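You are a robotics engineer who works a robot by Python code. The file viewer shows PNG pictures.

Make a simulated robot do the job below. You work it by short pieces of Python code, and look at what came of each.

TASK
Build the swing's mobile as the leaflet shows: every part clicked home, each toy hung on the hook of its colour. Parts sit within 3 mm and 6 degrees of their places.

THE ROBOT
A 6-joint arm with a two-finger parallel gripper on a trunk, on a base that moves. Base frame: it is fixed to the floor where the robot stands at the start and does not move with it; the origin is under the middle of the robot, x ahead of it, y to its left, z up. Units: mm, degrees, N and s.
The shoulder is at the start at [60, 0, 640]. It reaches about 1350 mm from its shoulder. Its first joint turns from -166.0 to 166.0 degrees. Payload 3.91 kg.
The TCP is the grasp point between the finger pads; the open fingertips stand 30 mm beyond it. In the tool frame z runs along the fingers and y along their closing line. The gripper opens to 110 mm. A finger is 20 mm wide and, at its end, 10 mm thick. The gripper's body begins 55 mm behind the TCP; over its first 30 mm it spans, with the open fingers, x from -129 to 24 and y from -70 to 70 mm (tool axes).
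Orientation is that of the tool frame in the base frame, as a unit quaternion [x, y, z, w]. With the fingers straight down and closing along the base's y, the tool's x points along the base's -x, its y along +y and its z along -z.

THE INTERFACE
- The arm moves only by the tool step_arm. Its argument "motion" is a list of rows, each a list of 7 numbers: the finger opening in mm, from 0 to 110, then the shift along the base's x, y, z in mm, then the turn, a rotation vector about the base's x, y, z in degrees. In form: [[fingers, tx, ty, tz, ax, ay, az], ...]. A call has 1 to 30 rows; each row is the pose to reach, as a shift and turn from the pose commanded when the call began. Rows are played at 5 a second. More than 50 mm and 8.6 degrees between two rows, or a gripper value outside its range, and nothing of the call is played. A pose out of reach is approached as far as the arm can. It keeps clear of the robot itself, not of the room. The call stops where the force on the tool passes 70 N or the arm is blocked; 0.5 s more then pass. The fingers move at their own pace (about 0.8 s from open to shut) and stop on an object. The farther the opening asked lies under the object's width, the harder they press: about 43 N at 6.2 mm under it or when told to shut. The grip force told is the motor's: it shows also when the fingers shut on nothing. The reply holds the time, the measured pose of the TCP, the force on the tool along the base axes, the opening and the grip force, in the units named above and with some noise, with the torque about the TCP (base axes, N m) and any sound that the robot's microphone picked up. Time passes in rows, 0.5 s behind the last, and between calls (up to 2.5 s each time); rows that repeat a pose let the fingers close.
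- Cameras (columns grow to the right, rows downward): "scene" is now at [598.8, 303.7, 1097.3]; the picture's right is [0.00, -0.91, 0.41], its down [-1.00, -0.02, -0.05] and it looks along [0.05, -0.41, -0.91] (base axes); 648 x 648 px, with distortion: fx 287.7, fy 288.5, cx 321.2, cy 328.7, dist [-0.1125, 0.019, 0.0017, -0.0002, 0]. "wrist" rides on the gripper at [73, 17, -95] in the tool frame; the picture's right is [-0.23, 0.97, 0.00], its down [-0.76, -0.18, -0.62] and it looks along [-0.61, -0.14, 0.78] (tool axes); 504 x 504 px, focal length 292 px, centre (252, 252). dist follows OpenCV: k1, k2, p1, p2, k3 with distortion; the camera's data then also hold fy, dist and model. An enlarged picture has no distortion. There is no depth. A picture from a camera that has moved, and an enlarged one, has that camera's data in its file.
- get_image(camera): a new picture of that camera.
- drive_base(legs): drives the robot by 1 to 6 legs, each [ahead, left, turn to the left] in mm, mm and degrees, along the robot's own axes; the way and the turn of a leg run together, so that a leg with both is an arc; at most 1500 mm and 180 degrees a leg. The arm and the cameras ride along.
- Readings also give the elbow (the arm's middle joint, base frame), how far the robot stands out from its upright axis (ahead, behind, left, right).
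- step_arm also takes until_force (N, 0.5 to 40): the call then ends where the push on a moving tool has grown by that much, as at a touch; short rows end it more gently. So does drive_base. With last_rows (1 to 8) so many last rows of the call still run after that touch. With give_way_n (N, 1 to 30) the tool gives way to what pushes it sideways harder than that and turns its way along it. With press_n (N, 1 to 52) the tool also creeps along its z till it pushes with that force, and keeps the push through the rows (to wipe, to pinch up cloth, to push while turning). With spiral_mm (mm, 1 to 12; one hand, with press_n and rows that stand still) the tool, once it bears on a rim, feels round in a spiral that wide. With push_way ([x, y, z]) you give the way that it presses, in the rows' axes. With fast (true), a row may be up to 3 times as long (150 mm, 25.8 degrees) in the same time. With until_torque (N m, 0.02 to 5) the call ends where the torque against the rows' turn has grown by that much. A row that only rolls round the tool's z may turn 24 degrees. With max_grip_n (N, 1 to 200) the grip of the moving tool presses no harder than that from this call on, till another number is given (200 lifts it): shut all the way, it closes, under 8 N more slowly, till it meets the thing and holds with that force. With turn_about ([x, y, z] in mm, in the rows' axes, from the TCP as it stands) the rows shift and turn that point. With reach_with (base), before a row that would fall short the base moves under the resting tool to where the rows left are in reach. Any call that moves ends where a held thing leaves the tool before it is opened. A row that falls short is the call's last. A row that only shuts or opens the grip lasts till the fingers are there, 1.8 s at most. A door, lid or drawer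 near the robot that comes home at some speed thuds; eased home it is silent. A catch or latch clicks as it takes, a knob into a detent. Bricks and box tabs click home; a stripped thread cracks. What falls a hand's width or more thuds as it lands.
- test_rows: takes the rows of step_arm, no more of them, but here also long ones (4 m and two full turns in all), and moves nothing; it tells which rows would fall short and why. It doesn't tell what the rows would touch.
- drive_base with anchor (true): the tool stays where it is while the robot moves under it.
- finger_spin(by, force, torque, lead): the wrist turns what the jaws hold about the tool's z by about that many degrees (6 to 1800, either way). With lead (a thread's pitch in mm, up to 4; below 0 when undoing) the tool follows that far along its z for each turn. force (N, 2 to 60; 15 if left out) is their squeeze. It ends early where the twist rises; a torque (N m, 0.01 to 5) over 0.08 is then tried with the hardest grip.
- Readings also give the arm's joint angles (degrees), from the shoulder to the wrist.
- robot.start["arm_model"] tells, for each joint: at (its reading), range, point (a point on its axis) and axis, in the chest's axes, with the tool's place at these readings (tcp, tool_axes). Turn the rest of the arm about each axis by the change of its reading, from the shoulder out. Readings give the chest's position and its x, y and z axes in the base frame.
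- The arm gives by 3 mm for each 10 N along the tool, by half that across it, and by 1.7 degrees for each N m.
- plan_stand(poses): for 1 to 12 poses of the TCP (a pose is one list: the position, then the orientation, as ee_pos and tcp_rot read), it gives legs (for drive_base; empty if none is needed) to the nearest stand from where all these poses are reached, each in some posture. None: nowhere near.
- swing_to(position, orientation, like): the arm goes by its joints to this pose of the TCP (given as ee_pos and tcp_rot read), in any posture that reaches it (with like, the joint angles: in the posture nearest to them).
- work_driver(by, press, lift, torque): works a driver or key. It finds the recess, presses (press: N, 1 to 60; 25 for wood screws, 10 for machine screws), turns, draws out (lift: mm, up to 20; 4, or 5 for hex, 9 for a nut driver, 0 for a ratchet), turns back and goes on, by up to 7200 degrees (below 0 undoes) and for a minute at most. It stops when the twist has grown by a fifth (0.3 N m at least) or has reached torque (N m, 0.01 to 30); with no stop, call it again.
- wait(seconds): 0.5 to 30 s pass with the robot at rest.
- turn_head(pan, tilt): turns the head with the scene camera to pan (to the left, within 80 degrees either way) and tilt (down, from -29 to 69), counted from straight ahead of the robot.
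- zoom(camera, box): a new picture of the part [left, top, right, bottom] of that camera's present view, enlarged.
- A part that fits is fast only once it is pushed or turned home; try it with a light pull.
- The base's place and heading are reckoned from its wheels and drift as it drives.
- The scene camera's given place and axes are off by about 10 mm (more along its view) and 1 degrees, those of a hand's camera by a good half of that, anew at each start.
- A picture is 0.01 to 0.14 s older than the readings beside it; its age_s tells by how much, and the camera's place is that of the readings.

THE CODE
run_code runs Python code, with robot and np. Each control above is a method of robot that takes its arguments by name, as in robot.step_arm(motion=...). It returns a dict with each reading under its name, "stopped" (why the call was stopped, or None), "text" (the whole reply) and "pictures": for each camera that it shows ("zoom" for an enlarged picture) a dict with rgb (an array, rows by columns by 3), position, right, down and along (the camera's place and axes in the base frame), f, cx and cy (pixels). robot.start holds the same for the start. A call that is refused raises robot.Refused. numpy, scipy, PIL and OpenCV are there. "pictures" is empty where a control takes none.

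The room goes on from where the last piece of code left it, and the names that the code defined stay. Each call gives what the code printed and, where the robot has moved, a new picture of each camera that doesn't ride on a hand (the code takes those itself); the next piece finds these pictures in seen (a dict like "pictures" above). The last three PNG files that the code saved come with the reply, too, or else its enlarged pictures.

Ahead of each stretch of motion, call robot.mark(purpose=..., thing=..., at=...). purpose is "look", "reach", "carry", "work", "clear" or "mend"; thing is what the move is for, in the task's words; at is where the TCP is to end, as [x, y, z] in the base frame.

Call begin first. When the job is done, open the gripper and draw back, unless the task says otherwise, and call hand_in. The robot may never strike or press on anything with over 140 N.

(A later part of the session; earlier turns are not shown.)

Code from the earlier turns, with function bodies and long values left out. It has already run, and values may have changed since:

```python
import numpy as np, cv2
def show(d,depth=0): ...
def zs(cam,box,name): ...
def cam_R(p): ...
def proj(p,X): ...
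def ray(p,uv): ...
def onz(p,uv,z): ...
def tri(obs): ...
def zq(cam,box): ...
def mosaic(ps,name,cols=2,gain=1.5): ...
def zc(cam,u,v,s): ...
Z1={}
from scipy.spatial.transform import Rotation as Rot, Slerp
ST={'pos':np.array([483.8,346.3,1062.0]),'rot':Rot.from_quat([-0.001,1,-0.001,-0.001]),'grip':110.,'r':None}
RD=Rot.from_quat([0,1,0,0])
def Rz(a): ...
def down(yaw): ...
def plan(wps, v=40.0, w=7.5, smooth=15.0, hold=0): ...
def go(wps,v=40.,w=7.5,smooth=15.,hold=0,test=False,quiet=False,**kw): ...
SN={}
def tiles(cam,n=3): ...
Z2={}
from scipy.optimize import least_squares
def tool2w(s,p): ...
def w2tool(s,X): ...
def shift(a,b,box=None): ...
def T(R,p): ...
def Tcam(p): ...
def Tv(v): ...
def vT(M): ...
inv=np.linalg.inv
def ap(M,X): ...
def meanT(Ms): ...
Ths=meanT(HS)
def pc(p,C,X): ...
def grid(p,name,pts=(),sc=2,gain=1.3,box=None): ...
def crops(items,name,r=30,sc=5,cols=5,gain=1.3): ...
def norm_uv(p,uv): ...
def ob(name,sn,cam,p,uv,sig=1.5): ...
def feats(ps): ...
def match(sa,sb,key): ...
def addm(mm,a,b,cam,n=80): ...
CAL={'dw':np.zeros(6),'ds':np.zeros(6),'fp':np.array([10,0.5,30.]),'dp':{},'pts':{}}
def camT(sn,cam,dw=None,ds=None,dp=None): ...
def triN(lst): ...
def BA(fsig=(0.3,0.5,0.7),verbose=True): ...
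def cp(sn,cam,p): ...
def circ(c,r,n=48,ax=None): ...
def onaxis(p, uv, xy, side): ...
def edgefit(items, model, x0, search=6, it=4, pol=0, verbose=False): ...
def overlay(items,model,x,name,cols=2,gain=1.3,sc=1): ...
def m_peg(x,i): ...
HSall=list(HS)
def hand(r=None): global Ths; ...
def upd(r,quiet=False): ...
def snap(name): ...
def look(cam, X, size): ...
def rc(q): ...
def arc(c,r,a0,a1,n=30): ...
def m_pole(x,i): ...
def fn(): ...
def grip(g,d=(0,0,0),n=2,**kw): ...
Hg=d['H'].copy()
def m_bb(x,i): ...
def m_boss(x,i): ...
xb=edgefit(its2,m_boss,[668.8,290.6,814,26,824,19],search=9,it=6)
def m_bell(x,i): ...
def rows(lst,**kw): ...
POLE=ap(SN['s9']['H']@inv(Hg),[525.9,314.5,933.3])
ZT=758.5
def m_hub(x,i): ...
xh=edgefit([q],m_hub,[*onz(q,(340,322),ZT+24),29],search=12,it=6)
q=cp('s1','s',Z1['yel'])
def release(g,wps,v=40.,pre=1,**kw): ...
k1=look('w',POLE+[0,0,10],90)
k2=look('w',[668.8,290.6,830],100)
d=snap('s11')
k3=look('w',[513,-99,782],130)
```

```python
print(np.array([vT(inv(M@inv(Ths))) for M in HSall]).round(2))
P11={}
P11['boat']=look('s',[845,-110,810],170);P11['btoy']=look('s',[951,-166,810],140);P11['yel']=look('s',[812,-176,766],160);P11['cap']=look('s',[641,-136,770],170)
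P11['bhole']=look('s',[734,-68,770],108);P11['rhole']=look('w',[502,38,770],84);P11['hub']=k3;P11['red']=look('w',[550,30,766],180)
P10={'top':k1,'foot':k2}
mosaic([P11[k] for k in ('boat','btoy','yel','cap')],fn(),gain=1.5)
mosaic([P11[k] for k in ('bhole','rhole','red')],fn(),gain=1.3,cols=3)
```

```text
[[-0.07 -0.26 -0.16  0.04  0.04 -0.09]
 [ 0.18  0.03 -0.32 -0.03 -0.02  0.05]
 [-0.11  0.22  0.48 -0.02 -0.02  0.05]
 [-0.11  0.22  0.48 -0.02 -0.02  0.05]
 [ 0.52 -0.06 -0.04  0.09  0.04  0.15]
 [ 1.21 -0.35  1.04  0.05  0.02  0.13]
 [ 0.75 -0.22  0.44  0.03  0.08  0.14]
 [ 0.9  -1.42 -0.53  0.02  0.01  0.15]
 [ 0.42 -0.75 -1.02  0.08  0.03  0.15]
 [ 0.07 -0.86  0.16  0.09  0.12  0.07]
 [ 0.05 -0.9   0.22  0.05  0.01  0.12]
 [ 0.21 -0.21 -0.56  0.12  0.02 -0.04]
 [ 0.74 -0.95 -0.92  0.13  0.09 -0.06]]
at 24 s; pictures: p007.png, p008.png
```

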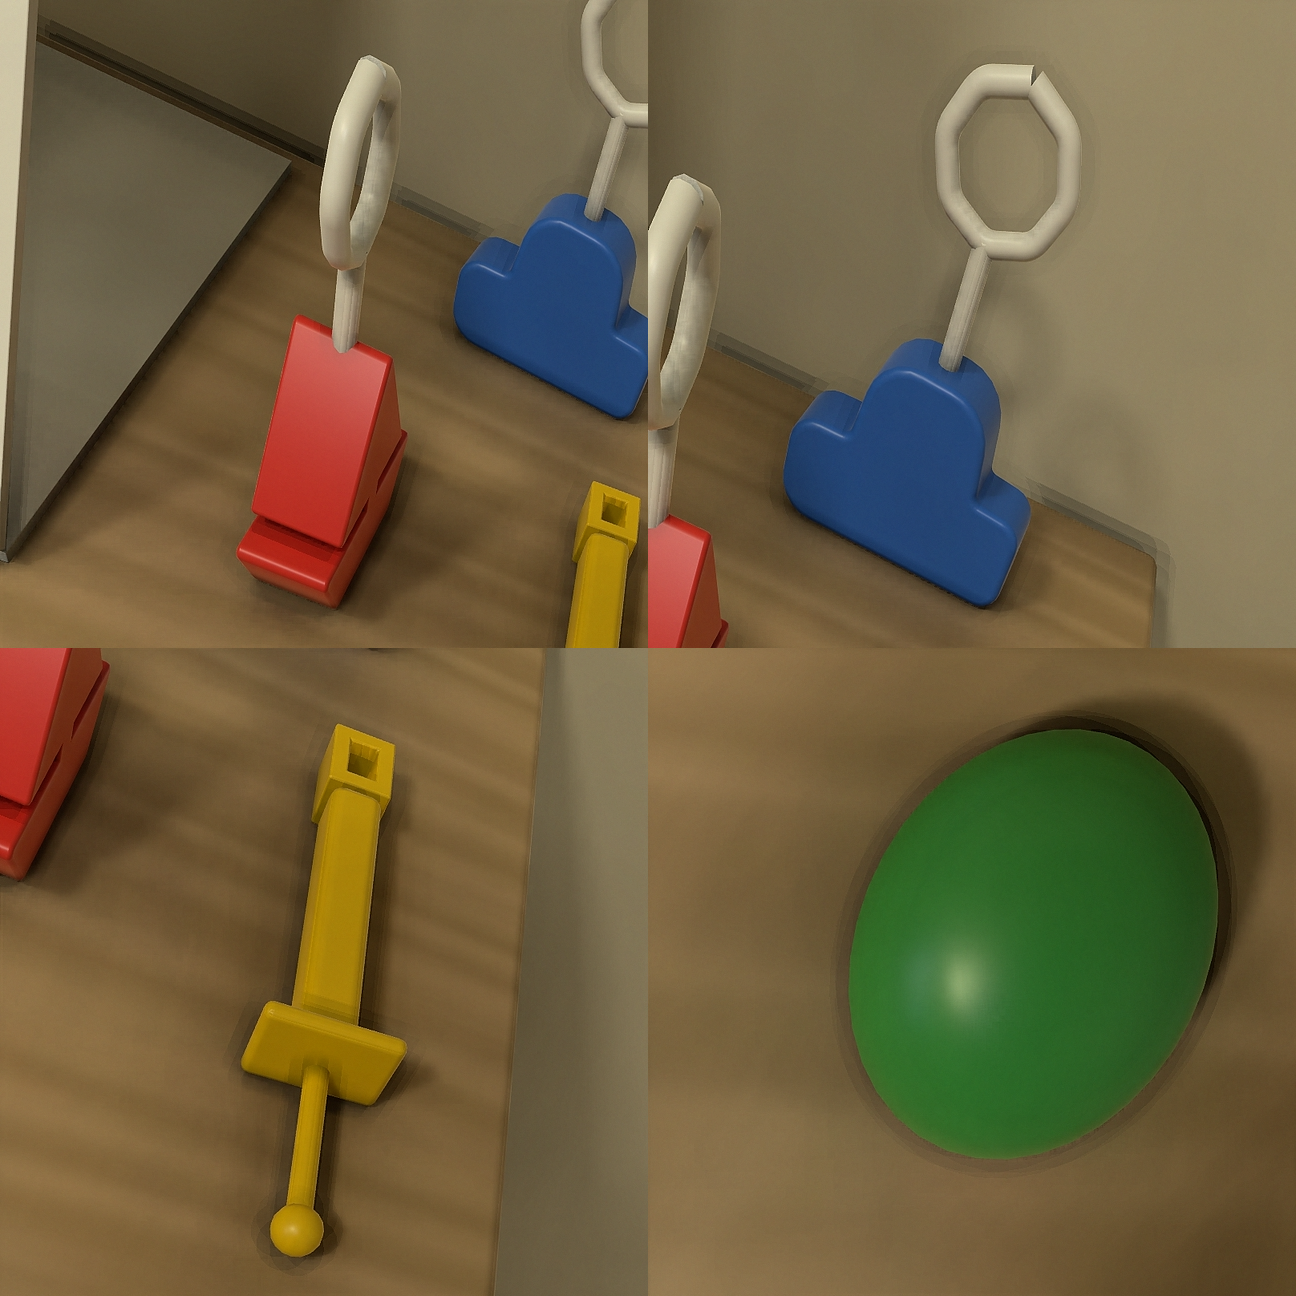

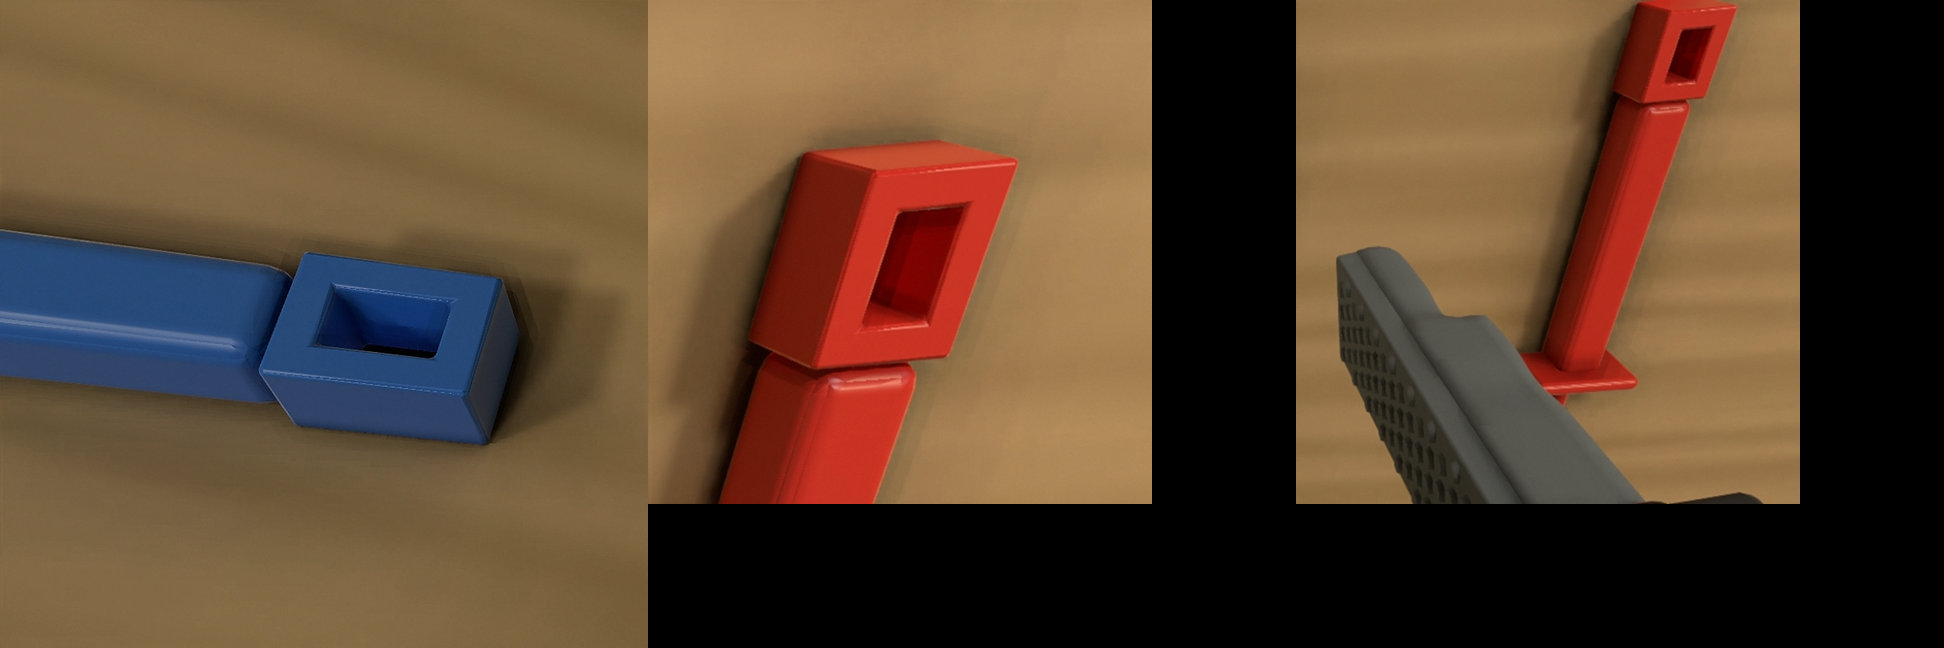

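```python
def recal():
    global Ths
    Ths=meanT(HSall)
    for n,s in SN.items():
        if n=='s0' or s.get('fixH'): continue
        s['H']=Tcam(s['scene'])@inv(Ths)
    SN['s0']['H']=SN['s1']['H']
Hg_old=Hg.copy(); recal(); Hg=SN['s5']['H']
s10,s11=SN['s10'],SN['s11']
for a_,b_ in (('s1','s10'),('s4','s10'),('s4','s11'),('s10','s11')):
    mm=match(SN[a_],SN[b_],'st'); print(a_,b_,len(mm)); addm(mm,a_,b_,'s',25)
ob('redc1','s11','w',P11['rhole'],(874-648,171));ob('redc2','s11','w',P11['rhole'],(1017-648,160))
ob('bluec','s11','s',P11['bhole'],(502,279))
ob('yelball','s11','s',P11['yel'],(297,1230-648));ob('yelball','s1','s',Z1['yel'],(385,576))
ob('bluegap','s11','s',P11['btoy'],(1036-648,76),4);ob('bluegap','s1','s',Z1['yel'],(422,52),3)
ob('redgap','s11','s',P11['boat'],(377,66),6);ob('redgap','s1','s',Z1['yel'],(405,246),4)
ob('hubpin','s11','w',P11['hub'],(253,822-504),2);ob('hubpin','s1','s',Z1['hub'],(436,344),2)
ob('poletop2','s10','w',k1,(256,273),2)
BA()
```

```text
s1 s10 167
s4 s10 58
s4 s11 2
s10 s11 0
cost 352.2268881845733 n 313
dw [-4.326  7.741 -6.221 -0.426  0.565 -0.061] [0.253 0.51  1.009 0.087 0.079 0.067]
ds [ -0.331   1.606 -11.19    0.29   -0.138   0.354] [0.564 0.493 1.095 0.043 0.054 0.035]
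fp [ 9.733  0.842 30.22 ] [0.107 0.236 0.685]
wcam in tool [  72.789   13.463 -104.879]
finger res [ 0.  -0.1 -0.2 -0.1 -0.6  0.4 -0.5 -0.7  0.7 -0.2  0.9  0.2  0.2  1. ]
blueball [729.68  46.1  766.45] [0.62 0.81 1.33] [('s1s', 0.5), ('s2s', 0.5), ('s3w', 0.4), ('s4s', 0.3)]
bluec [741.01 -82.25 773.01] [0.55 0.43 1.17] [('s3w', 0.7), ('s1s', 1.0), ('s2s', 1.0), ('s4s', 0.7), ('s11s', 1.0)]
bluegap [ 947.34 -161.5   859.03] [1.91 0.96 1.38] [('s11s', 0.9), ('s1s', 1.6)]
hubpin [ 514.1  -100.21  805.4 ] [0.56 0.36 1.23] [('s11w', 0.5), ('s1s', 0.7)]
peg [669.36 290.02 846.33] [0.57 0.37 1.22] [('s1w', 0.8), ('s2w', 0.4), ('s1s', 1.8), ('s2s', 1.0), ('s4s', 1.8)]
poletop [525.53 313.98 948.64] [0.48 0.21 0.88] [('s1w', 0.5), ('s2w', 0.4), ('s0s', 0.1)]
redball [619.57  19.81 766.41] [0.53 0.59 1.18] [('s1s', 0.5), ('s2s', 1.4), ('s1w', 0.4), ('s2w', 0.6), ('s4s', 0.7), ('s4w', 0.9)]
redc1 [491.97  31.3  772.76] [0.5  0.45 1.11] [('s1s', 0.4), ('s1w', 0.3), ('s11w', 0.2)]
redc2 [494.12  45.21 772.72] [0.51 0.47 1.1 ] [('s1s', 0.2), ('s1w', 0.5), ('s11w', 0.2)]
redgap [ 847.06 -109.84  858.07] [1.67 0.92 1.44] [('s11s', 0.5), ('s1s', 0.7)]
ringgap [514.   199.32 858.18] [0.52 0.51 1.28] [('s1w', 0.3), ('s2w', 0.4), ('s1s', 0.3), ('s4w', 0.6)]
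swing [620.69 337.28 789.37] [3.52 0.47 6.25] [('s1w', 0.4), ('s2w', 0.3)]
yelball [ 753.34 -171.82  767.53] [0.71 0.54 1.41] [('s11s', 0.2), ('s1s', 0.6)]
at 24 s; pictures: none, as the robot has not moved
```

```python
hw=rc(P11['hub']); hs=cp('s1','s',Z1['hub'])
def m_hub(x,i): return [circ([x[0],x[1],x[2]],x[3]),arc([x[0],x[1],x[4]],x[3],*[(130,220),(30,120)][i])]
xh=edgefit([hw,hs],m_hub,[514,-100.2,780,29,758.7],search=7,it=5)
def seg(a,b,n=10,m=0.12): 
    t=np.linspace(m,1-m,n)[:,None]; return np.array(a,float)*(1-t)+np.array(b,float)*t
def loc(c,yaw,p): return np.array(c)+Rz(yaw).apply(p)
# corners picked at the tabs' feet and tops
for n,uv,dz in (('r foot',(118,716-504),0),('r foot',(176,726-504),0),('b foot',(338,650-504),0),('b foot',(296,695-504),0),('y foot',(288,830-504),0)):
    v=onz(hw,uv,xh[2]+dz)[:2]-xh[:2]; print(n,v,np.linalg.norm(v),np.degrees(np.arctan2(v[1],v[0])))
big=cv2.resize(hw['rgb'][120:430,90:400],None,fx=3,fy=3,interpolation=cv2.INTER_CUBIC); mosaic([big],fn(),cols=1,gain=1.3)
pt=rc(k1)
def m_top(x,i): return [arc([x[0],x[1],x[2]],11.07,50,310),arc([x[0],x[1],x[3]],x[4],-80,80)]
xt=edgefit([pt],m_top,[669.6,290.3,998,1013,6],search=9,it=5)
```

```text
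fit [ 513.95 -100.16  780.45   28.89  759.84] sd [0.01 0.02 0.04 0.01 0.04] med 0.28 n 155
r foot [-12.881 -20.481] 24.194785357262884 -122.16763997547794
r foot [ -8.985 -11.201] 14.359387451763412 -128.73652427254007
b foot [-15.357  18.329] 23.91180460095643 129.95793590942688
b foot [-9.607 10.092] 13.933652016674921 133.59122129102644
y foot [14.3    3.952] 14.835834522010545 15.449104444049937
fit [ 669.13  290.41  998.28 1012.81    5.91] sd [0.06 0.01 0.18 0.14 0.02] med 0.19 n 60
at 24 s; pictures: p009.png
```

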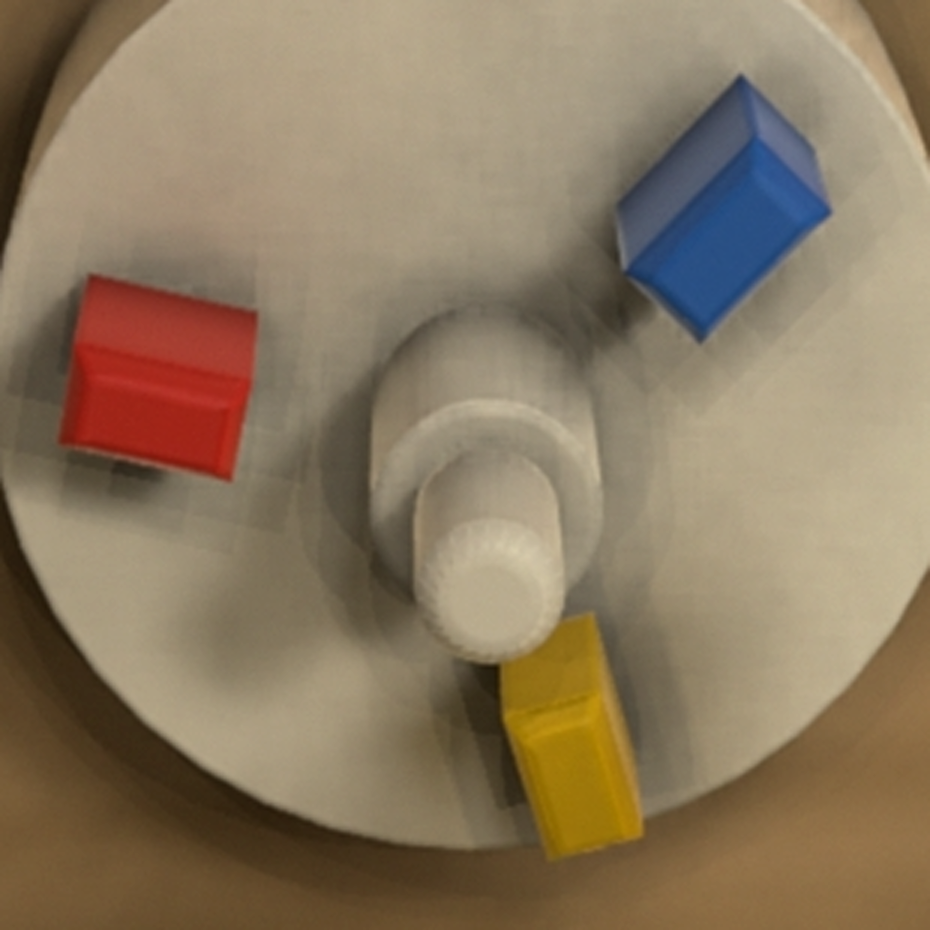

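```python
pk=[(-120,1,-1,0,(90,275)),(-120,0,-1,0,(257,314)),(120,1,1,0,(742,74)),(120,0,1,0,(617,205)),(0,0,1,0,(593,614)),
    (-120,1,1,1,(61,443)),(-120,0,1,1,(232,481)),(120,1,-1,1,(831,212)),(120,0,-1,1,(700,342)),(0,1,-1,1,(549,860)),(0,1,1,1,(643,838))]
def res(x):
    return np.concatenate([proj(hw,loc([x[5],x[6],xh[2]],x[0]+a,[x[1+o],s*x[3],t*x[4]]))-(np.array(uv)/3+[90-1/3,120-1/3]) for a,o,s,t,uv in pk])
s=least_squares(res,[3,14,24,3,10,*xh[:2]]);print(s.x,s.fun.round(1))
TAB=s.x[1:5]; hubyaw=s.x[0]
def m_pin(x,i): return [arc([xh[0],xh[1],xh[2]],x[0],120,240),arc([xh[0],xh[1],x[1]],x[0],90,270),arc([xh[0],xh[1],x[2]],x[3],-80,80)]
xpin=edgefit([hw],m_pin,[6,795,804,3.9],search=8,it=5)
HUB=np.array([xh[0],xh[1],xh[2]])
robot.mark(purpose='reach',thing='hub',at=[HUB[0],HUB[1],791.5])
r=go([([HUB[0],HUB[1],825],down(0),76),([HUB[0],HUB[1],791.5],None,72)],v=25,smooth=8,hold=1)
d=snap('s12'); k1=look('w',HUB,170)
x1=edgefit([k1],lambda x,i:[arc([x[0],x[1],x[2]],28.89,115,245),arc([x[0],x[1],x[2]],28.89,-60,60),arc([x[0],x[1],x[2]+xpin[1]-xh[2]],xpin[0],90,270)],HUB,search=8,it=5)
mosaic([k1],fn(),cols=1,gain=1.1)
```

```text
[   3.997   14.082   23.874    2.869   10.718  514.064 -100.128] [-0.  -0.   0.2 -0.2  0.1  0.3  0.1 -0.1 -0.1  0.1 -0.7  0.  -0.3  0.1  0.   0.2  0.1  0.4  0.8  0.  -0.2 -0.8]
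fit [  6.46 794.56 805.15   3.98] sd [0.01 0.07 0.1  0.03] med 0.24 n 90
t 25.6 pos [ 514.47 -102.01  790.49] read [514.8, -102.3, 790.0] ypr [-0.29  0.12 -0.44] F [0.9, 0.6, 0.2] T [-0.03, -0.02, 0.03] gap 72.8 gF 0.1 stop None []
fit [ 514.03 -100.08  780.27] sd [0.03 0.02 0.05] med 0.28 n 89
at 26 s; pictures: scene, p010.png
```

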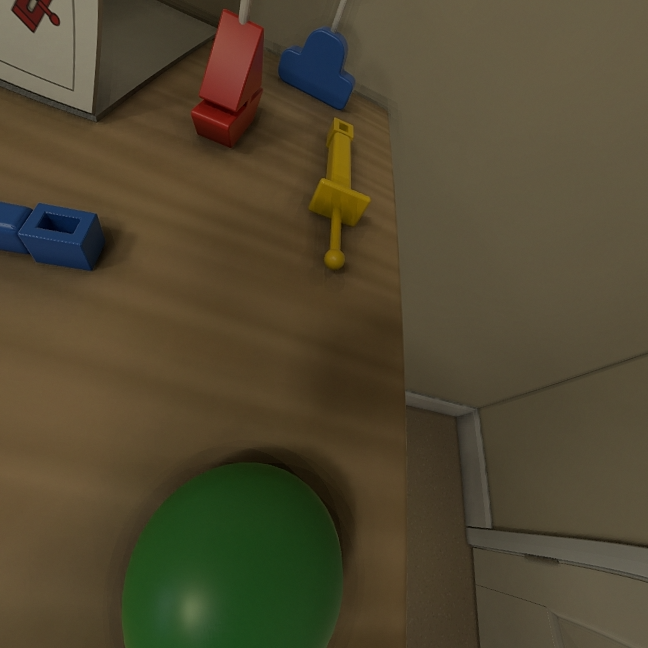

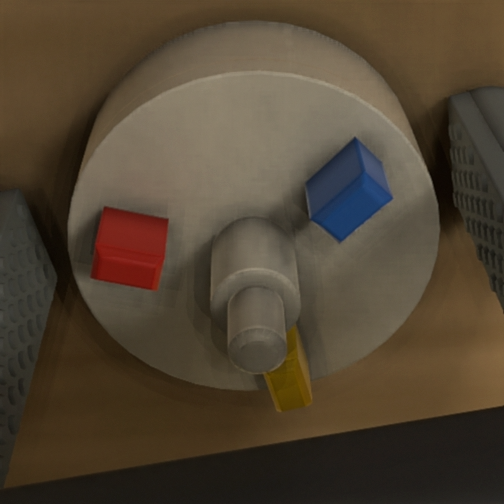

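```python
def sideyaw(q,z,c,yaw0,sides):
    def m(x,i):
        L=[]
        for k,s in enumerate(sides):
            if s=='back': L.append(seg(loc([*c,z],x[0],[x[1+k],-45,0]),loc([*c,z],x[0],[x[1+k],45,0]),30,0))
        return L
    return edgefit([q],m,[yaw0,57],search=12,it=6)
for sn,p in (('s1',Z1['base']),('s2',Z2['base'])): sideyaw(cp(sn,'s',p),811,xt[:2],-14.4,['back'])
BYAW=-14.5
# track the commanded pose, with a running guess of the arm's offset from it
TR={'p':ST['pos'].copy(),'R':ST['rot']}
def track(rw,r,alpha=0.5):
    H=ST['H']
    if r['stopped'] or TR.get('reset'):
        TR['p']=H[:3,3].copy(); TR['R']=Rot.from_matrix(H[:3,:3]); TR['reset']=False; return
    p=TR['p']+np.array(rw[-1][1:4]); R=Rot.from_rotvec(np.radians(rw[-1][4:7]))*TR['R']
    F=np.linalg.norm(r['ft_force'])
    if F<2.5:
        p=p+alpha*(H[:3,3]-p); R=Rot.from_rotvec(alpha*(Rot.from_matrix(H[:3,:3])*R.inv()).as_rotvec())*R
    TR['p'],TR['R']=p,R
def play(rw,quiet=False,**kw):
    rw=[[float(a) for a in l] for l in rw]
    r=robot.step_arm(motion=rw,**kw); ST['grip']=rw[-1][0]; upd(r,quiet); track(rw,r); return r
_plan=plan
def plan(wps,*a,**k):
    sp,sr=ST['pos'],ST['rot']; ST['pos'],ST['rot']=TR['p'],TR['R']
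    try: return _plan(wps,*a,**k)
    finally: ST['pos'],ST['rot']=sp,sr
def go(wps,v=40.,w=7.5,smooth=15.,hold=0,test=False,**kw):
    rw,g=plan(wps,v,w,smooth,hold); assert len(rw)<=30,len(rw)
    if test: print(len(rw),robot.test_rows(motion=rw.tolist())['text']); return rw
    return play(rw,**kw)
def release(g,wps,v=40.,pre=1,**kw):
    ST['grip']=g
    rw,g2=plan(wps,v,**kw); rw=np.vstack([[[g,0,0,0,0,0,0]]*pre,rw]); assert len(rw)<=30,len(rw)
    return play(rw)
def rows(lst,**kw): return play([[ST['grip']]+(list(l)+[0,0,0])[:6] for l in lst],**kw)
def grip(g,d=(0,0,0),rv=(0,0,0),n=2,**kw): return play([[g,*d,*rv]]*n,**kw)
r=grip(40,(-0.3,1.5,0.3),(0.3,0,0))
assert 54<r['finger_gap']<60
d=snap('s13'); Hh=d['H'].copy()
robot.mark(purpose='carry',thing='hub',at=[669.2,290.4,1030])
yw=(ST['rot']*RD.inv()).as_euler('ZYX',degrees=True)[0]+BYAW-hubyaw; print('yaw',yw)
r=go([([516,-95,860],None,None),([630,190,1072],down(yw),None),([669.2,290.4,1072],None,None),([669.2,290.4,1056],None,None)],v=42,smooth=16,hold=1)
d=snap('s14'); Xh=ap(d['H']@inv(Hh),HUB); print(Xh)
k1=look('w',Xh,180); k2=look('w',[669.2,290.4,830],100)
mosaic([k1,k2],fn(),cols=2,gain=1.1)
```

```text
fit [-14.78  59.12] sd [0.03 0.01] med 0.02 n 30
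fit [-14.81  59.69] sd [0.03 0.01] med 0.01 n 30
t 26.1 pos [ 514.01 -100.58  790.47] read [515.4, -101.4, 790.3] ypr [-0.28 -0.33  0.03] F [0.2, 0.5, 0.3] T [-0.01, 0.01, -0.02] gap 56.9 gF 42.8 stop None []
yaw -18.776543100528656
t 30.5 pos [ 670.92  290.75 1056.33] read [670.3, 290.3, 1057.4] ypr [-18.51   0.26  -0.11] F [-0.5, -0.4, 0.3] T [0.03, 0.04, 0.0] gap 56.9 gF 43.0 stop None []
[ 670.888  291.181 1046.316]
at 31 s; pictures: scene, p011.png
```

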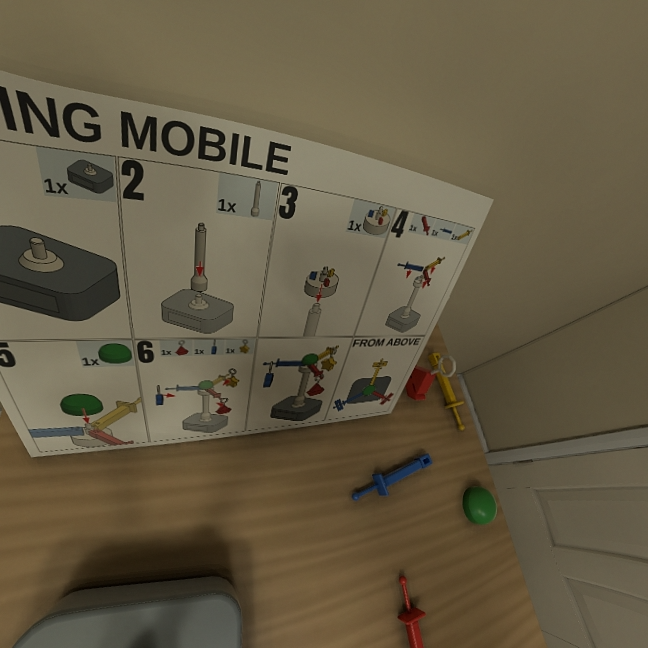

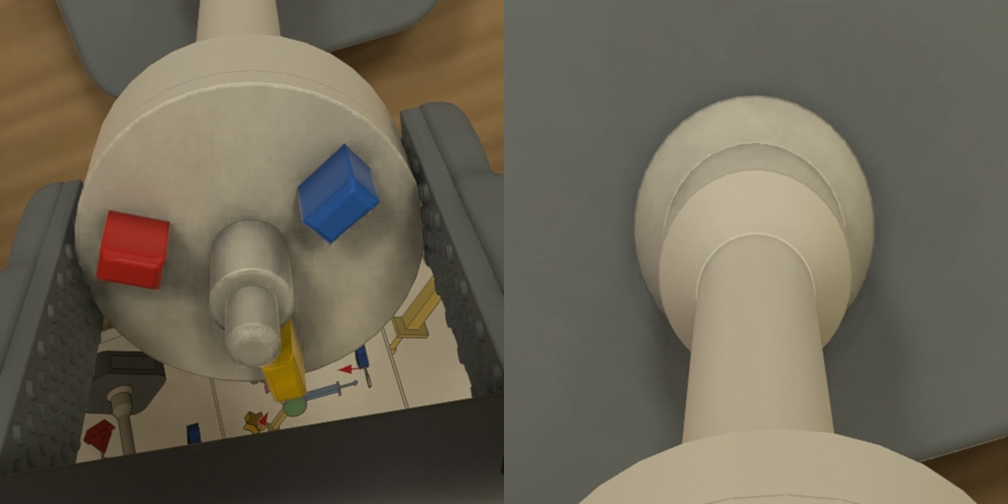

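```python
BYAW=-14.8
r0,r1,tw,th=TAB
def tab_edges(c,yaw,cam,which=(0,120,-120)):
    L=[]
    for a in which:
        P=lambda o,s,t: loc(c,yaw+a,[(r0,r1)[o],s*tw,t*th])
        cl=Rz(yaw+a).inv().apply(np.array(cam)-c)
        vis={'in':cl[0]<r0,'out':cl[0]>r1,'+':cl[1]>tw,'-':cl[1]<-tw}
        for f,(A,B) in {'in':((0,1),(0,-1)),'out':((1,1),(1,-1)),'+':((0,1),(1,1)),'-':((0,-1),(1,-1))}.items():
            t=0 if vis[f] else 1
            L.append(seg(P(*A,t),P(*B,t),8,0.2))
    return L
def hubmodel(q,yaw0,c0,rim=((-180,180),),which=(0,120,-120)):
    cam=np.array(q['position'])
    def m(x,i):
        # which tab edges show is fixed from the first guess
        L=[arc(x[:3],28.89,a,b,40) for a,b in rim]
        camv=loc(x[:3],x[3]-yaw0,cam-c0)
        return L+tab_edges(x[:3],x[3],camv,which)
    return m
m=hubmodel(k1,BYAW,Xh,rim=((105,225),(-70,30)))
x1=edgefit([k1],m,[*Xh,BYAW],search=7,it=5); overlay([k1],m,x1,fn(),cols=1,gain=1.1)
def m_foot(x,i): return [arc([x[0],x[1],xb[2]-0.8],25.6,100,230),arc([x[0],x[1],850.2],18.86,70,260),arc([x[0],x[1],865.4],11.07,100,230)]
edgefit([k2],m_foot,[669.2,290.4],search=7); edgefit([rc(P10['foot'])],m_foot,[669.2,290.4],search=7)
```

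```text
fit [ 670.67  290.83 1046.27  -14.18] sd [0.04 0.04 0.1  0.08] med 0.47 n 171
fit [669.29 289.97] sd [0.02 0.03] med 0.44 n 90
fit [669.2  290.11] sd [0.02 0.03] med 0.41 n 90
at 31 s; pictures: p012.png
```

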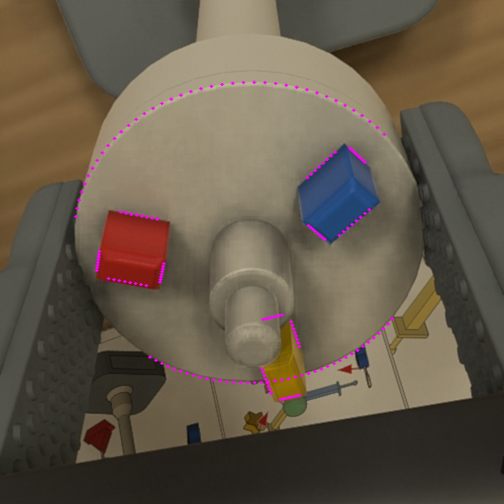

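```python
hub_t=ap(inv(SN['s14']['H']),[x1[0],x1[1],x1[2]-21.7]); hub_yaw_t=x1[3]-(ST['rot']*RD.inv()).as_euler('ZYX',degrees=True)[0]
PT=np.array([669.2,290.35,1013.8])
def err(pt_t,X): return np.array(X)-ap(ST['H'],pt_t)
e=err(hub_t,PT); print(e)
r=rows([(e[0]*k,e[1]*k,z,0,0,-0.5*k) for k,z in ((0.6,-3),(1,-6),(1,e[2]+2.5))])
e=err(hub_t,PT); print(e)
r=rows([(e[0],e[1],-1),(e[0],e[1],-2.5)]+[(e[0],e[1],-z) for z in np.arange(4,23,2.5)],until_force=7)
print(err(hub_t,PT))
```

```text
[ -1.475  -0.478 -10.767]
t 32.1 pos [ 669.4   290.62 1047.92] read [669.3, 290.7, 1047.9] ypr [-19.   -0.2  -0.2] F [0.5, 0.3, -0.6] T [-0.01, 0.01, 0.0] gap 56.9 gF 42.5 stop None []
[-0.18  -0.222 -2.348]
t 34.9 pos [ 668.84  290.36 1030.78] read [668.8, 291.7, 1031.4] ypr [-18.99  -0.23  -0.11] F [2.4, 2.4, -0.4] T [0.01, -0.05, -0.01] gap 56.9 gF 43.0 stop stopped in row 10: the force on the tool changed by as much as was asked; the commanded pose now lies on the row's line, as far along as the tool got ['heard: snap', "stopped in row 10: the force on the tool changed by as much as was asked; the commanded pose now lies on the row's line, as far along as the tool got"]
[ 0.345 -0.009 14.792]
at 35 s; pictures: scene
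```

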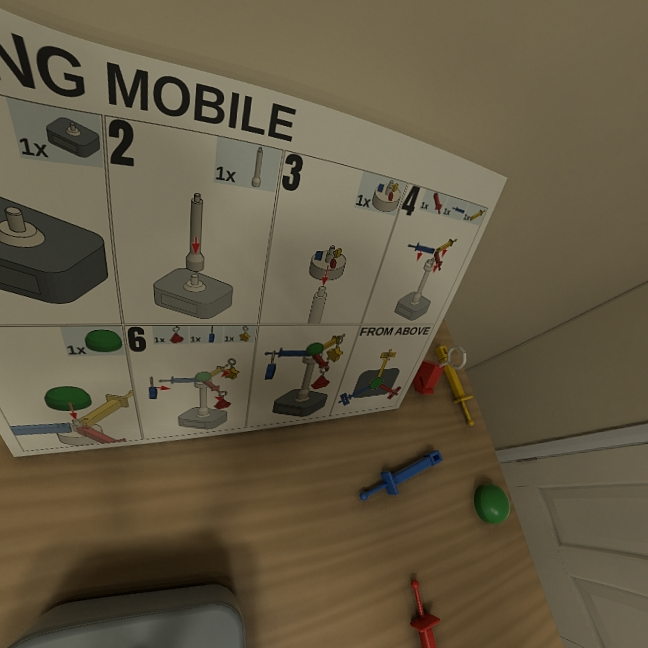

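```python
robot.mark(purpose='work',thing='hub',at=[669,290.4,1030.5])
r=rows([(0,0,-2),(0,0,-4.5),(0,0,-4.5)]); print(err(hub_t,PT))
r=rows([(0,0,3),(0,0,6.3),(0,0,6.3),(0,0,6.3)]); print(err(hub_t,PT))
d=snap('s15'); Xh=ap(d['H'],hub_t)+[0,0,21.7]; k1=look('w',Xh,180)
m=hubmodel(k1,BYAW,Xh,rim=((105,225),(-70,30)))
x1=edgefit([k1],m,[*Xh,BYAW],search=5,it=5)
```

```text
t 35.6 pos [ 668.8   290.28 1030.75] read [668.7, 291.7, 1031.4] ypr [-18.99  -0.29  -0.08] F [3.5, 3.4, 8.7] T [0.02, -0.01, 0.02] gap 56.9 gF 42.7 stop None []
[ 0.353  0.07  14.819]
t 36.5 pos [ 668.83  290.6  1030.8 ] read [668.8, 292.0, 1031.4] ypr [-18.99  -0.24  -0.19] F [1.0, 0.7, -3.3] T [-0.01, -0.02, 0.0] gap 56.9 gF 42.9 stop None ['mean force: [0.83, 0.02, -2.54]']
[ 0.36  -0.204 14.764]
fit [ 668.52  290.76 1020.96  -14.56] sd [0.04 0.03 0.07 0.07] med 0.44 n 168
at 37 s; pictures: scene, 286_zoom.png
```

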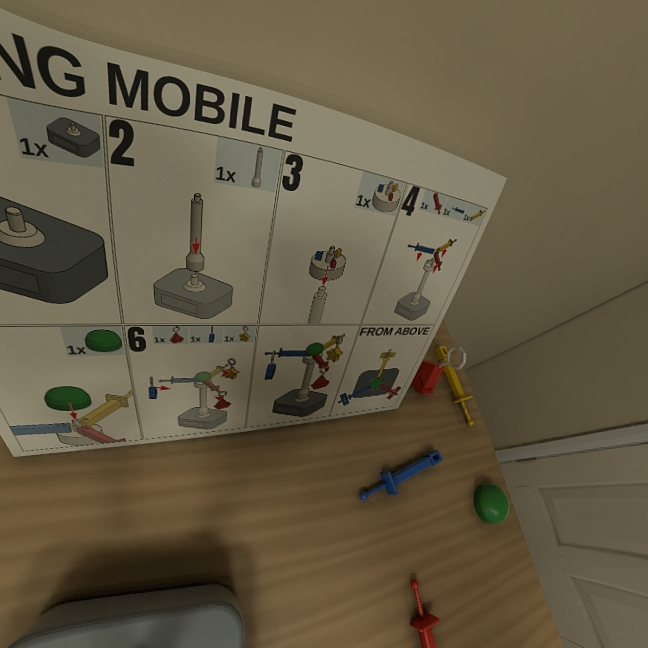

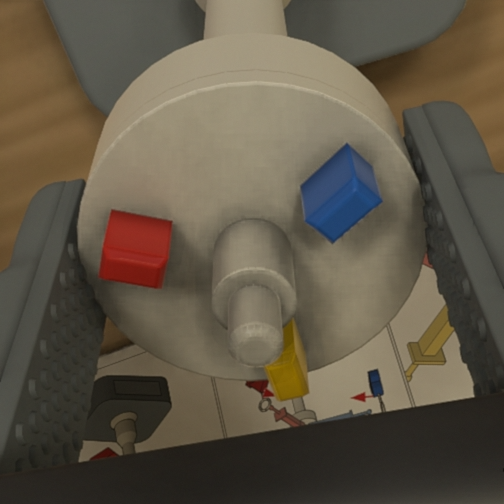

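```python
q=rc(P11['rhole'])
C=np.array([onz(q,uv,772.75) for uv in [(226,171),(369,160),(299,356),(168,368),(249,211),(324,202),(281,326),(208,334)]])
ctr=C[4:].mean(0); v=CAL['pts']['redball']-ctr; ryaw=np.degrees(np.arctan2(v[1],v[0])); print(ctr,ryaw,Rz(ryaw).inv().apply(C-ctr).round(2),Rz(ryaw).inv().apply(v))
RED=ctr.copy()
robot.mark(purpose='clear',thing='hub',at=[669,290.5,1092])
r=release(72,[([669,290.5,1092],None,76)],v=35)
d=snap('s16'); k1=look('w',[669,290.5,1022],130); d['st']=tiles('scene',4)
m=hubmodel(k1,BYAW,np.array([669,290.4,1020.8]))
xH=edgefit([k1],m,[669,290.4,1020.8,BYAW],search=6,it=5)
robot.mark(purpose='reach',thing='red arm',at=[RED[0],RED[1],790.5])
r=go([([620,200,1085],None,60),([RED[0],RED[1],900],down(ryaw),36),([RED[0],RED[1],835],None,34)],v=45,smooth=22,hold=1)
d=snap('s17'); k2=look('w',RED,84);k3=look('w',loc(RED,ryaw,[50,0,-5]),200)
mosaic([k1,k2,k3],fn(),cols=3,gain=1.1)
```

```text
[502.372  37.217 772.75 ] -8.447671045868246 [[-9.39 -7.37  0.  ]
 [-9.32  6.69  0.  ]
 [ 8.76  6.84  0.  ]
 [ 8.92 -6.81  0.  ]
 [-5.6  -3.7   0.  ]
 [-5.86  3.65  0.  ]
 [ 5.62  3.76  0.  ]
 [ 5.83 -3.71  0.  ]] [118.487  -0.     -6.34 ]
t 38.2 pos [ 667.65  290.67 1092.63] read [666.5, 290.9, 1093.7] ypr [-19.    -0.24   0.2 ] F [-0.3, -0.1, -0.6] T [-0.02, 0.0, 0.0] gap 75.7 gF 0.1 stop None []
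fit [ 668.96  290.41 1020.56  -14.53] sd [0.02 0.02 0.06 0.03] med 0.26 n 135
t 42.3 pos [503.02  36.61 832.75] read [503.7, 36.2, 833.1] ypr [-8.6   0.36  0.15] F [0.0, 0.2, -0.7] T [0.03, 0.02, -0.02] gap 34.3 gF 0.0 stop None []
at 42 s; pictures: scene, p013.png
```

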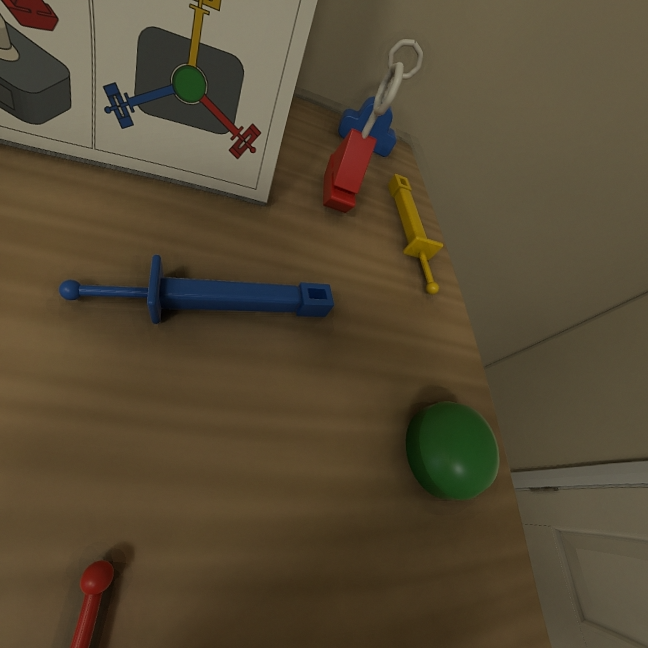

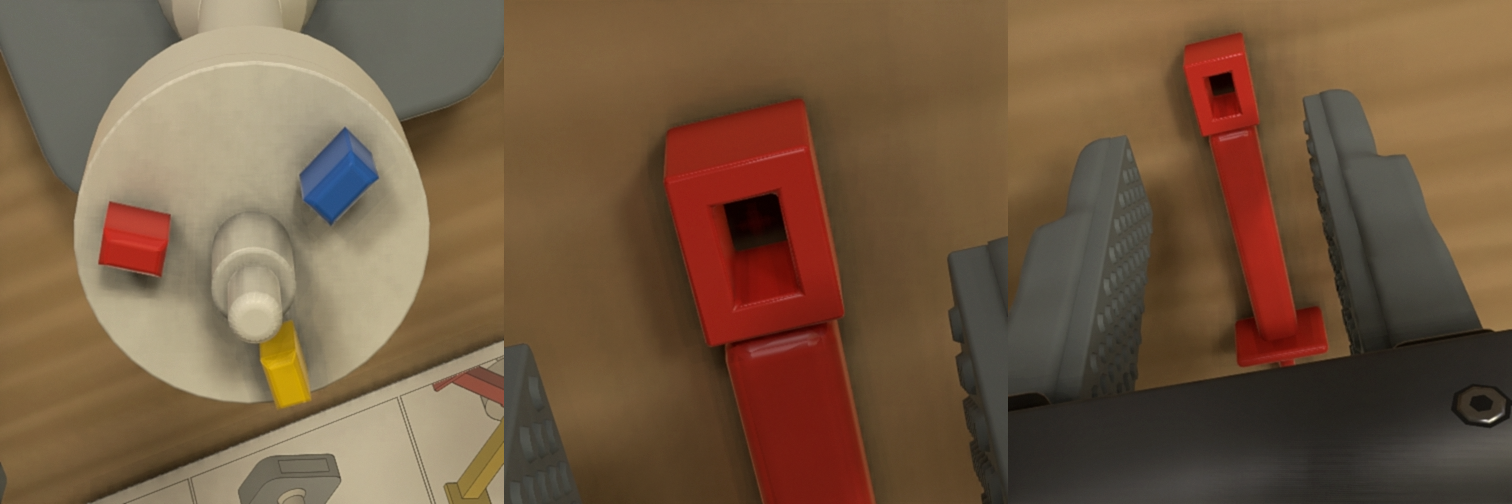

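```python
P17={}
P17['boat']=look('s',[845,-110,810],170);P17['btoy']=look('s',[951,-166,810],140);P17['yel']=look('s',[812,-176,766],140);P17['cap']=look('s',[641,-136,770],130)
P17['blue']=look('s',[732,-15,766],290);P17['bhole']=look('s',[734,-72,770],108);P17['rball']=look('s',CAL['pts']['redball'],108);P17['rhole']=k2;P17['red']=k3
d['st']=tiles('scene',4)
BL,BW,BH=9.2,7.0,14.0
def blockmodel(x,near=-1,hole=True,sides=True):
    c,yaw=x[:3],x[3]; P=lambda a,b,z=0: loc(c,yaw,[a,b,z])
    L=[seg(P(near*BL,-BW,-BH),P(near*BL,BW,-BH),12),seg(P(near*BL,-BW),P(near*BL,BW),12)]
    if sides: L+=[seg(P(-BL,-BW),P(BL,-BW),14)]
    if hole: L+=[seg(P(near*5.7,-3.7),P(near*5.7,3.7),8,.2),seg(P(-5.7,3.7),P(5.7,3.7),8,.2),seg(P(-5.7,-3.7),P(5.7,-3.7),8,.2),seg(P(-near*5.7,-3.7),P(-near*5.7,3.7),8,.2)]
    return L
xr=edgefit([k2],lambda x,i:blockmodel([x[0],x[1],772.75,x[2]]),[*RED[:2],ryaw],search=6,it=4)
overlay([k2],lambda x,i:blockmodel([x[0],x[1],772.75,x[2]]),xr,fn(),cols=1,gain=1.3,sc=2)
```

```text
fit [502.36  36.95  -8.6 ] sd [0.02 0.02 0.24] med 0.46 n 67
at 42 s; pictures: p014.png
```

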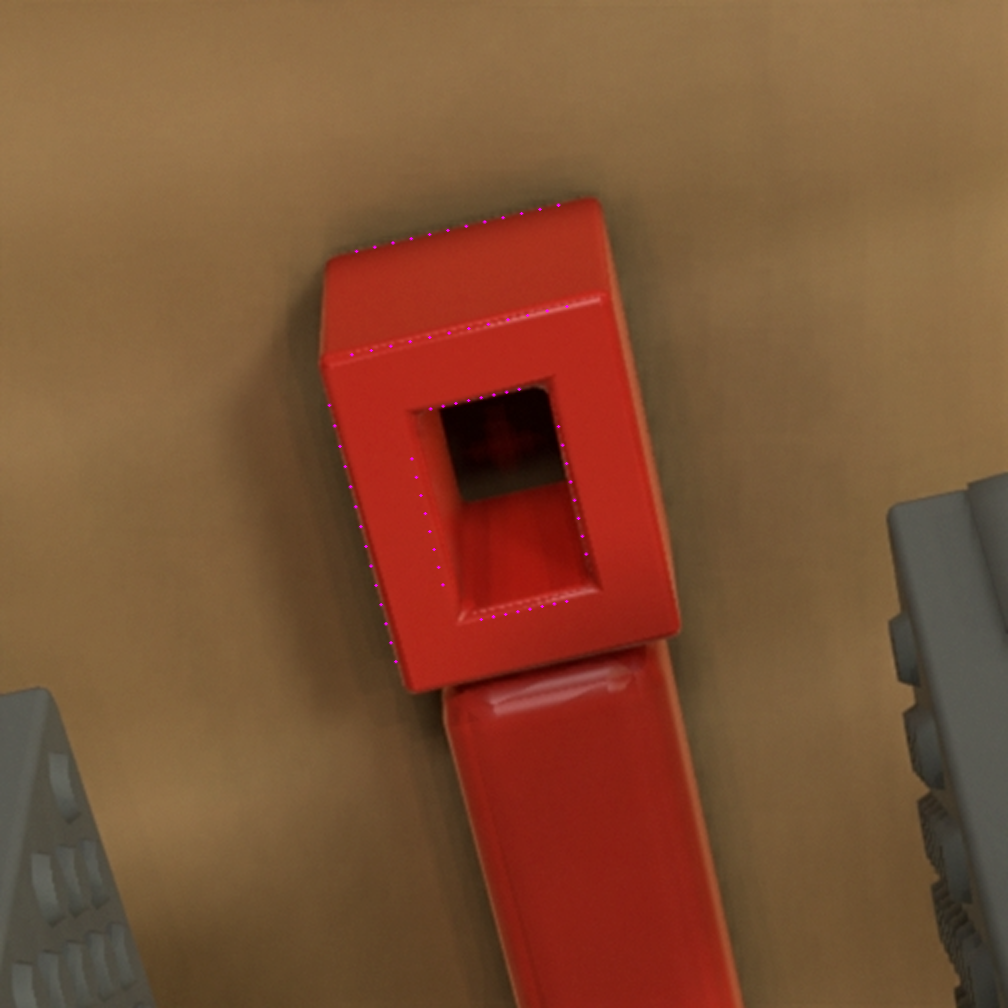

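```python
RED=np.array([502.4,37.1,772.75]); ryaw=-8.5
r=go([([RED[0],RED[1],791.5],down(ryaw),28)],v=22,hold=1)
e=np.r_[RED[:2],791.3]-ST['pos']; print(e)
r=grip(0,np.clip(e,-2,2)*0.8)
d=snap('s18'); Hr=d['H'].copy(); k1=look('w',RED,100); k2=look('w',loc(RED,ryaw,[50,0,-5]),220)
def blockmodel(x,near=-1):
    c,yaw=x[:3],x[3]; P=lambda a,b,z=0: loc(c,yaw,[a,b,z])
    return [seg(P(near*BL,-BW,-BH),P(near*BL,BW,-BH),12),seg(P(near*5.5,-3.4),P(near*5.5,3.4),8,.2),seg(P(-5.4,3.45),P(5.4,3.45),8,.2),seg(P(-near*BL,-BW),P(-near*BL,BW),12)]
mosaic([k1,k2],fn(),cols=2,gain=1.2)
```

```text
t 44.0 pos [502.03  37.48 791.84] read [500.7, 38.0, 792.8] ypr [-8.6   0.12  0.08] F [-0.1, 0.2, 0.3] T [-0.02, -0.03, 0.01] gap 27.7 gF 0.0 stop None []
[ 0.366 -0.379 -0.541]
t 44.8 pos [502.7   36.65 791.81] read [502.5, 36.5, 790.6] ypr [-8.58  0.14  0.07] F [-0.8, 0.0, 0.0] T [0.01, 0.0, 0.0] gap 13.8 gF 43.4 stop None []
at 45 s; pictures: scene, p015.png
```

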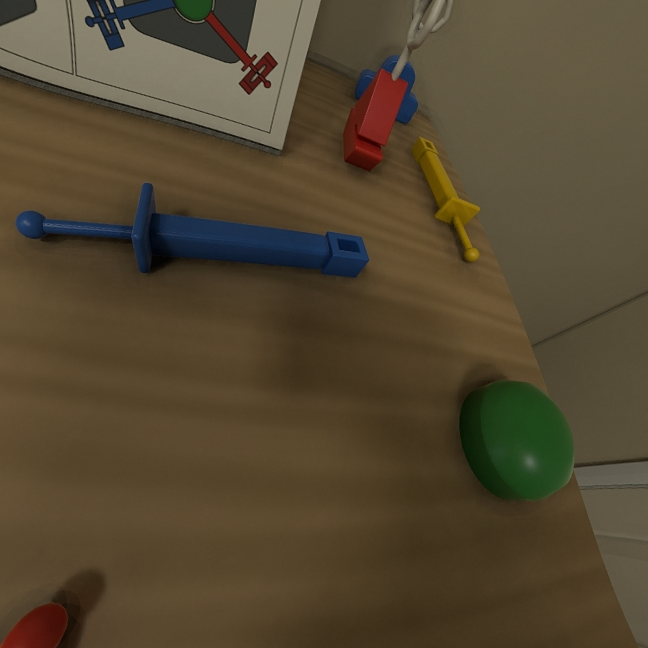

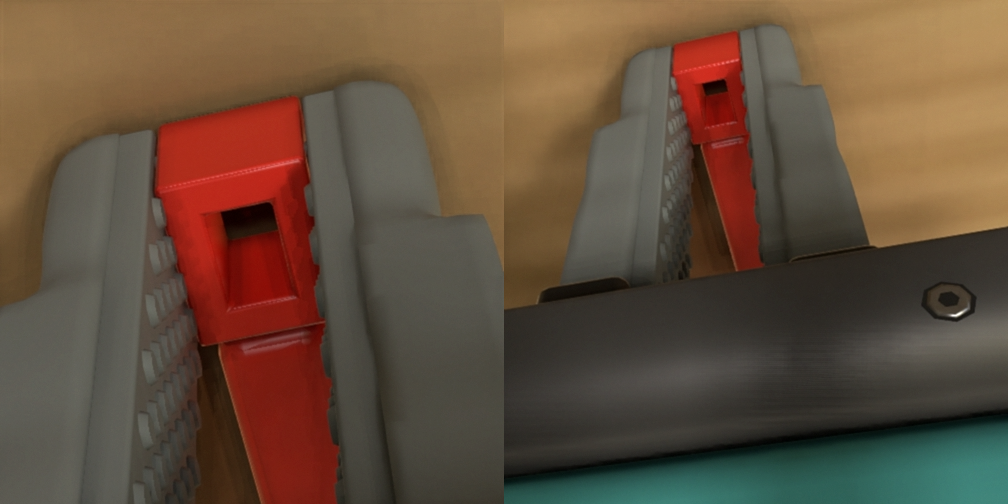

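```python
def yawof(R): return (R*RD.inv()).as_euler('ZYX',degrees=True)[0]
f=lambda x,i:blockmodel([x[0],x[1],772.75,yawof(ST['rot'])])
xr=edgefit([k1],f,RED[:2],search=6,it=4)
sock_t=ap(inv(Hr),[xr[0],xr[1],772.75-14]); print(sock_t); ref_in=k1
HC=np.array([668.96,290.41,1020.6]); HY=-14.55; TR_=(r0+r1)/2
def tabpos(a): return loc(HC,HY+a,[TR_,0,0])
Rt=down(HY-120); tp=tabpos(-120)-Rt.apply(sock_t); print(tp)
wp=[([504,40,880],None,None),([600,190,tp[2]+42],down(-105),None),(tp+[0,0,42],Rt,None),(tp+[0,0,19],None,None)]
rw=go(wp,v=42,w=8.3,smooth=16,hold=1,test=True)
```

```text
fit [503.02  36.92] sd [0.07 0.09] med 1.23 n 40
[-0.358  0.272 33.058]
[ 655.704  277.331 1053.658]
22 every row is in reach
at 45 s; pictures: scene
```

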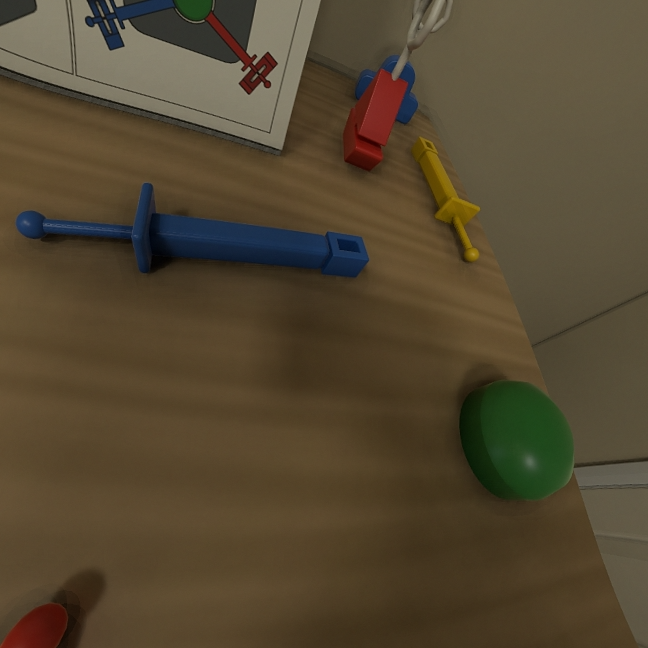

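```python
sock_t=np.array([0.,0.1,33.05]); tp=tabpos(-120)-Rt.apply(sock_t)
wp=[([504,40,880],None,None),([600,190,tp[2]+42],down(-105),None),(tp+[0,0,42],Rt,None),(tp+[0,0,19],None,None)]
robot.mark(purpose='carry',thing='red arm',at=tp.round(1).tolist())
r=go(wp,v=42,w=8.3,smooth=16,hold=1); print(r['joint angles'])
d=snap('s19'); k1=look('w',HC+[0,0,8],170); k2=look('w',ap(ST['H'],sock_t)+[0,0,14],100)
m=hubmodel(k1,HY,HC,rim=((-60,130),),which=(0,120))
x1=edgefit([k1],m,[*HC,HY],search=7,it=5)
im=grid(k1,None,np.vstack([proj(k1,L) for L in m(x1,0)]),sc=1,gain=1.1)
mosaic([im,k2],fn(),cols=2,gain=1)
print(err(sock_t,tabpos(-120)))
```

```text
t 50.6 pos [ 655.7   275.02 1073.11] read [655.7, 275.7, 1072.8] ypr [-134.34   -0.33   -0.12] F [-0.5, -0.4, 0.1] T [0.02, 0.0, 0.0] gap 13.8 gF 43.1 stop None []
[-24.9, 5.9, 0.0, 83.1, 0.0, 91.2, 159.2]
fit [ 668.99  289.62 1020.56  -14.94] sd [0.06 0.03 0.19 0.11] med 0.49 n 104
[  0.06    2.018 -19.457]
at 51 s; pictures: scene, p016.png
```

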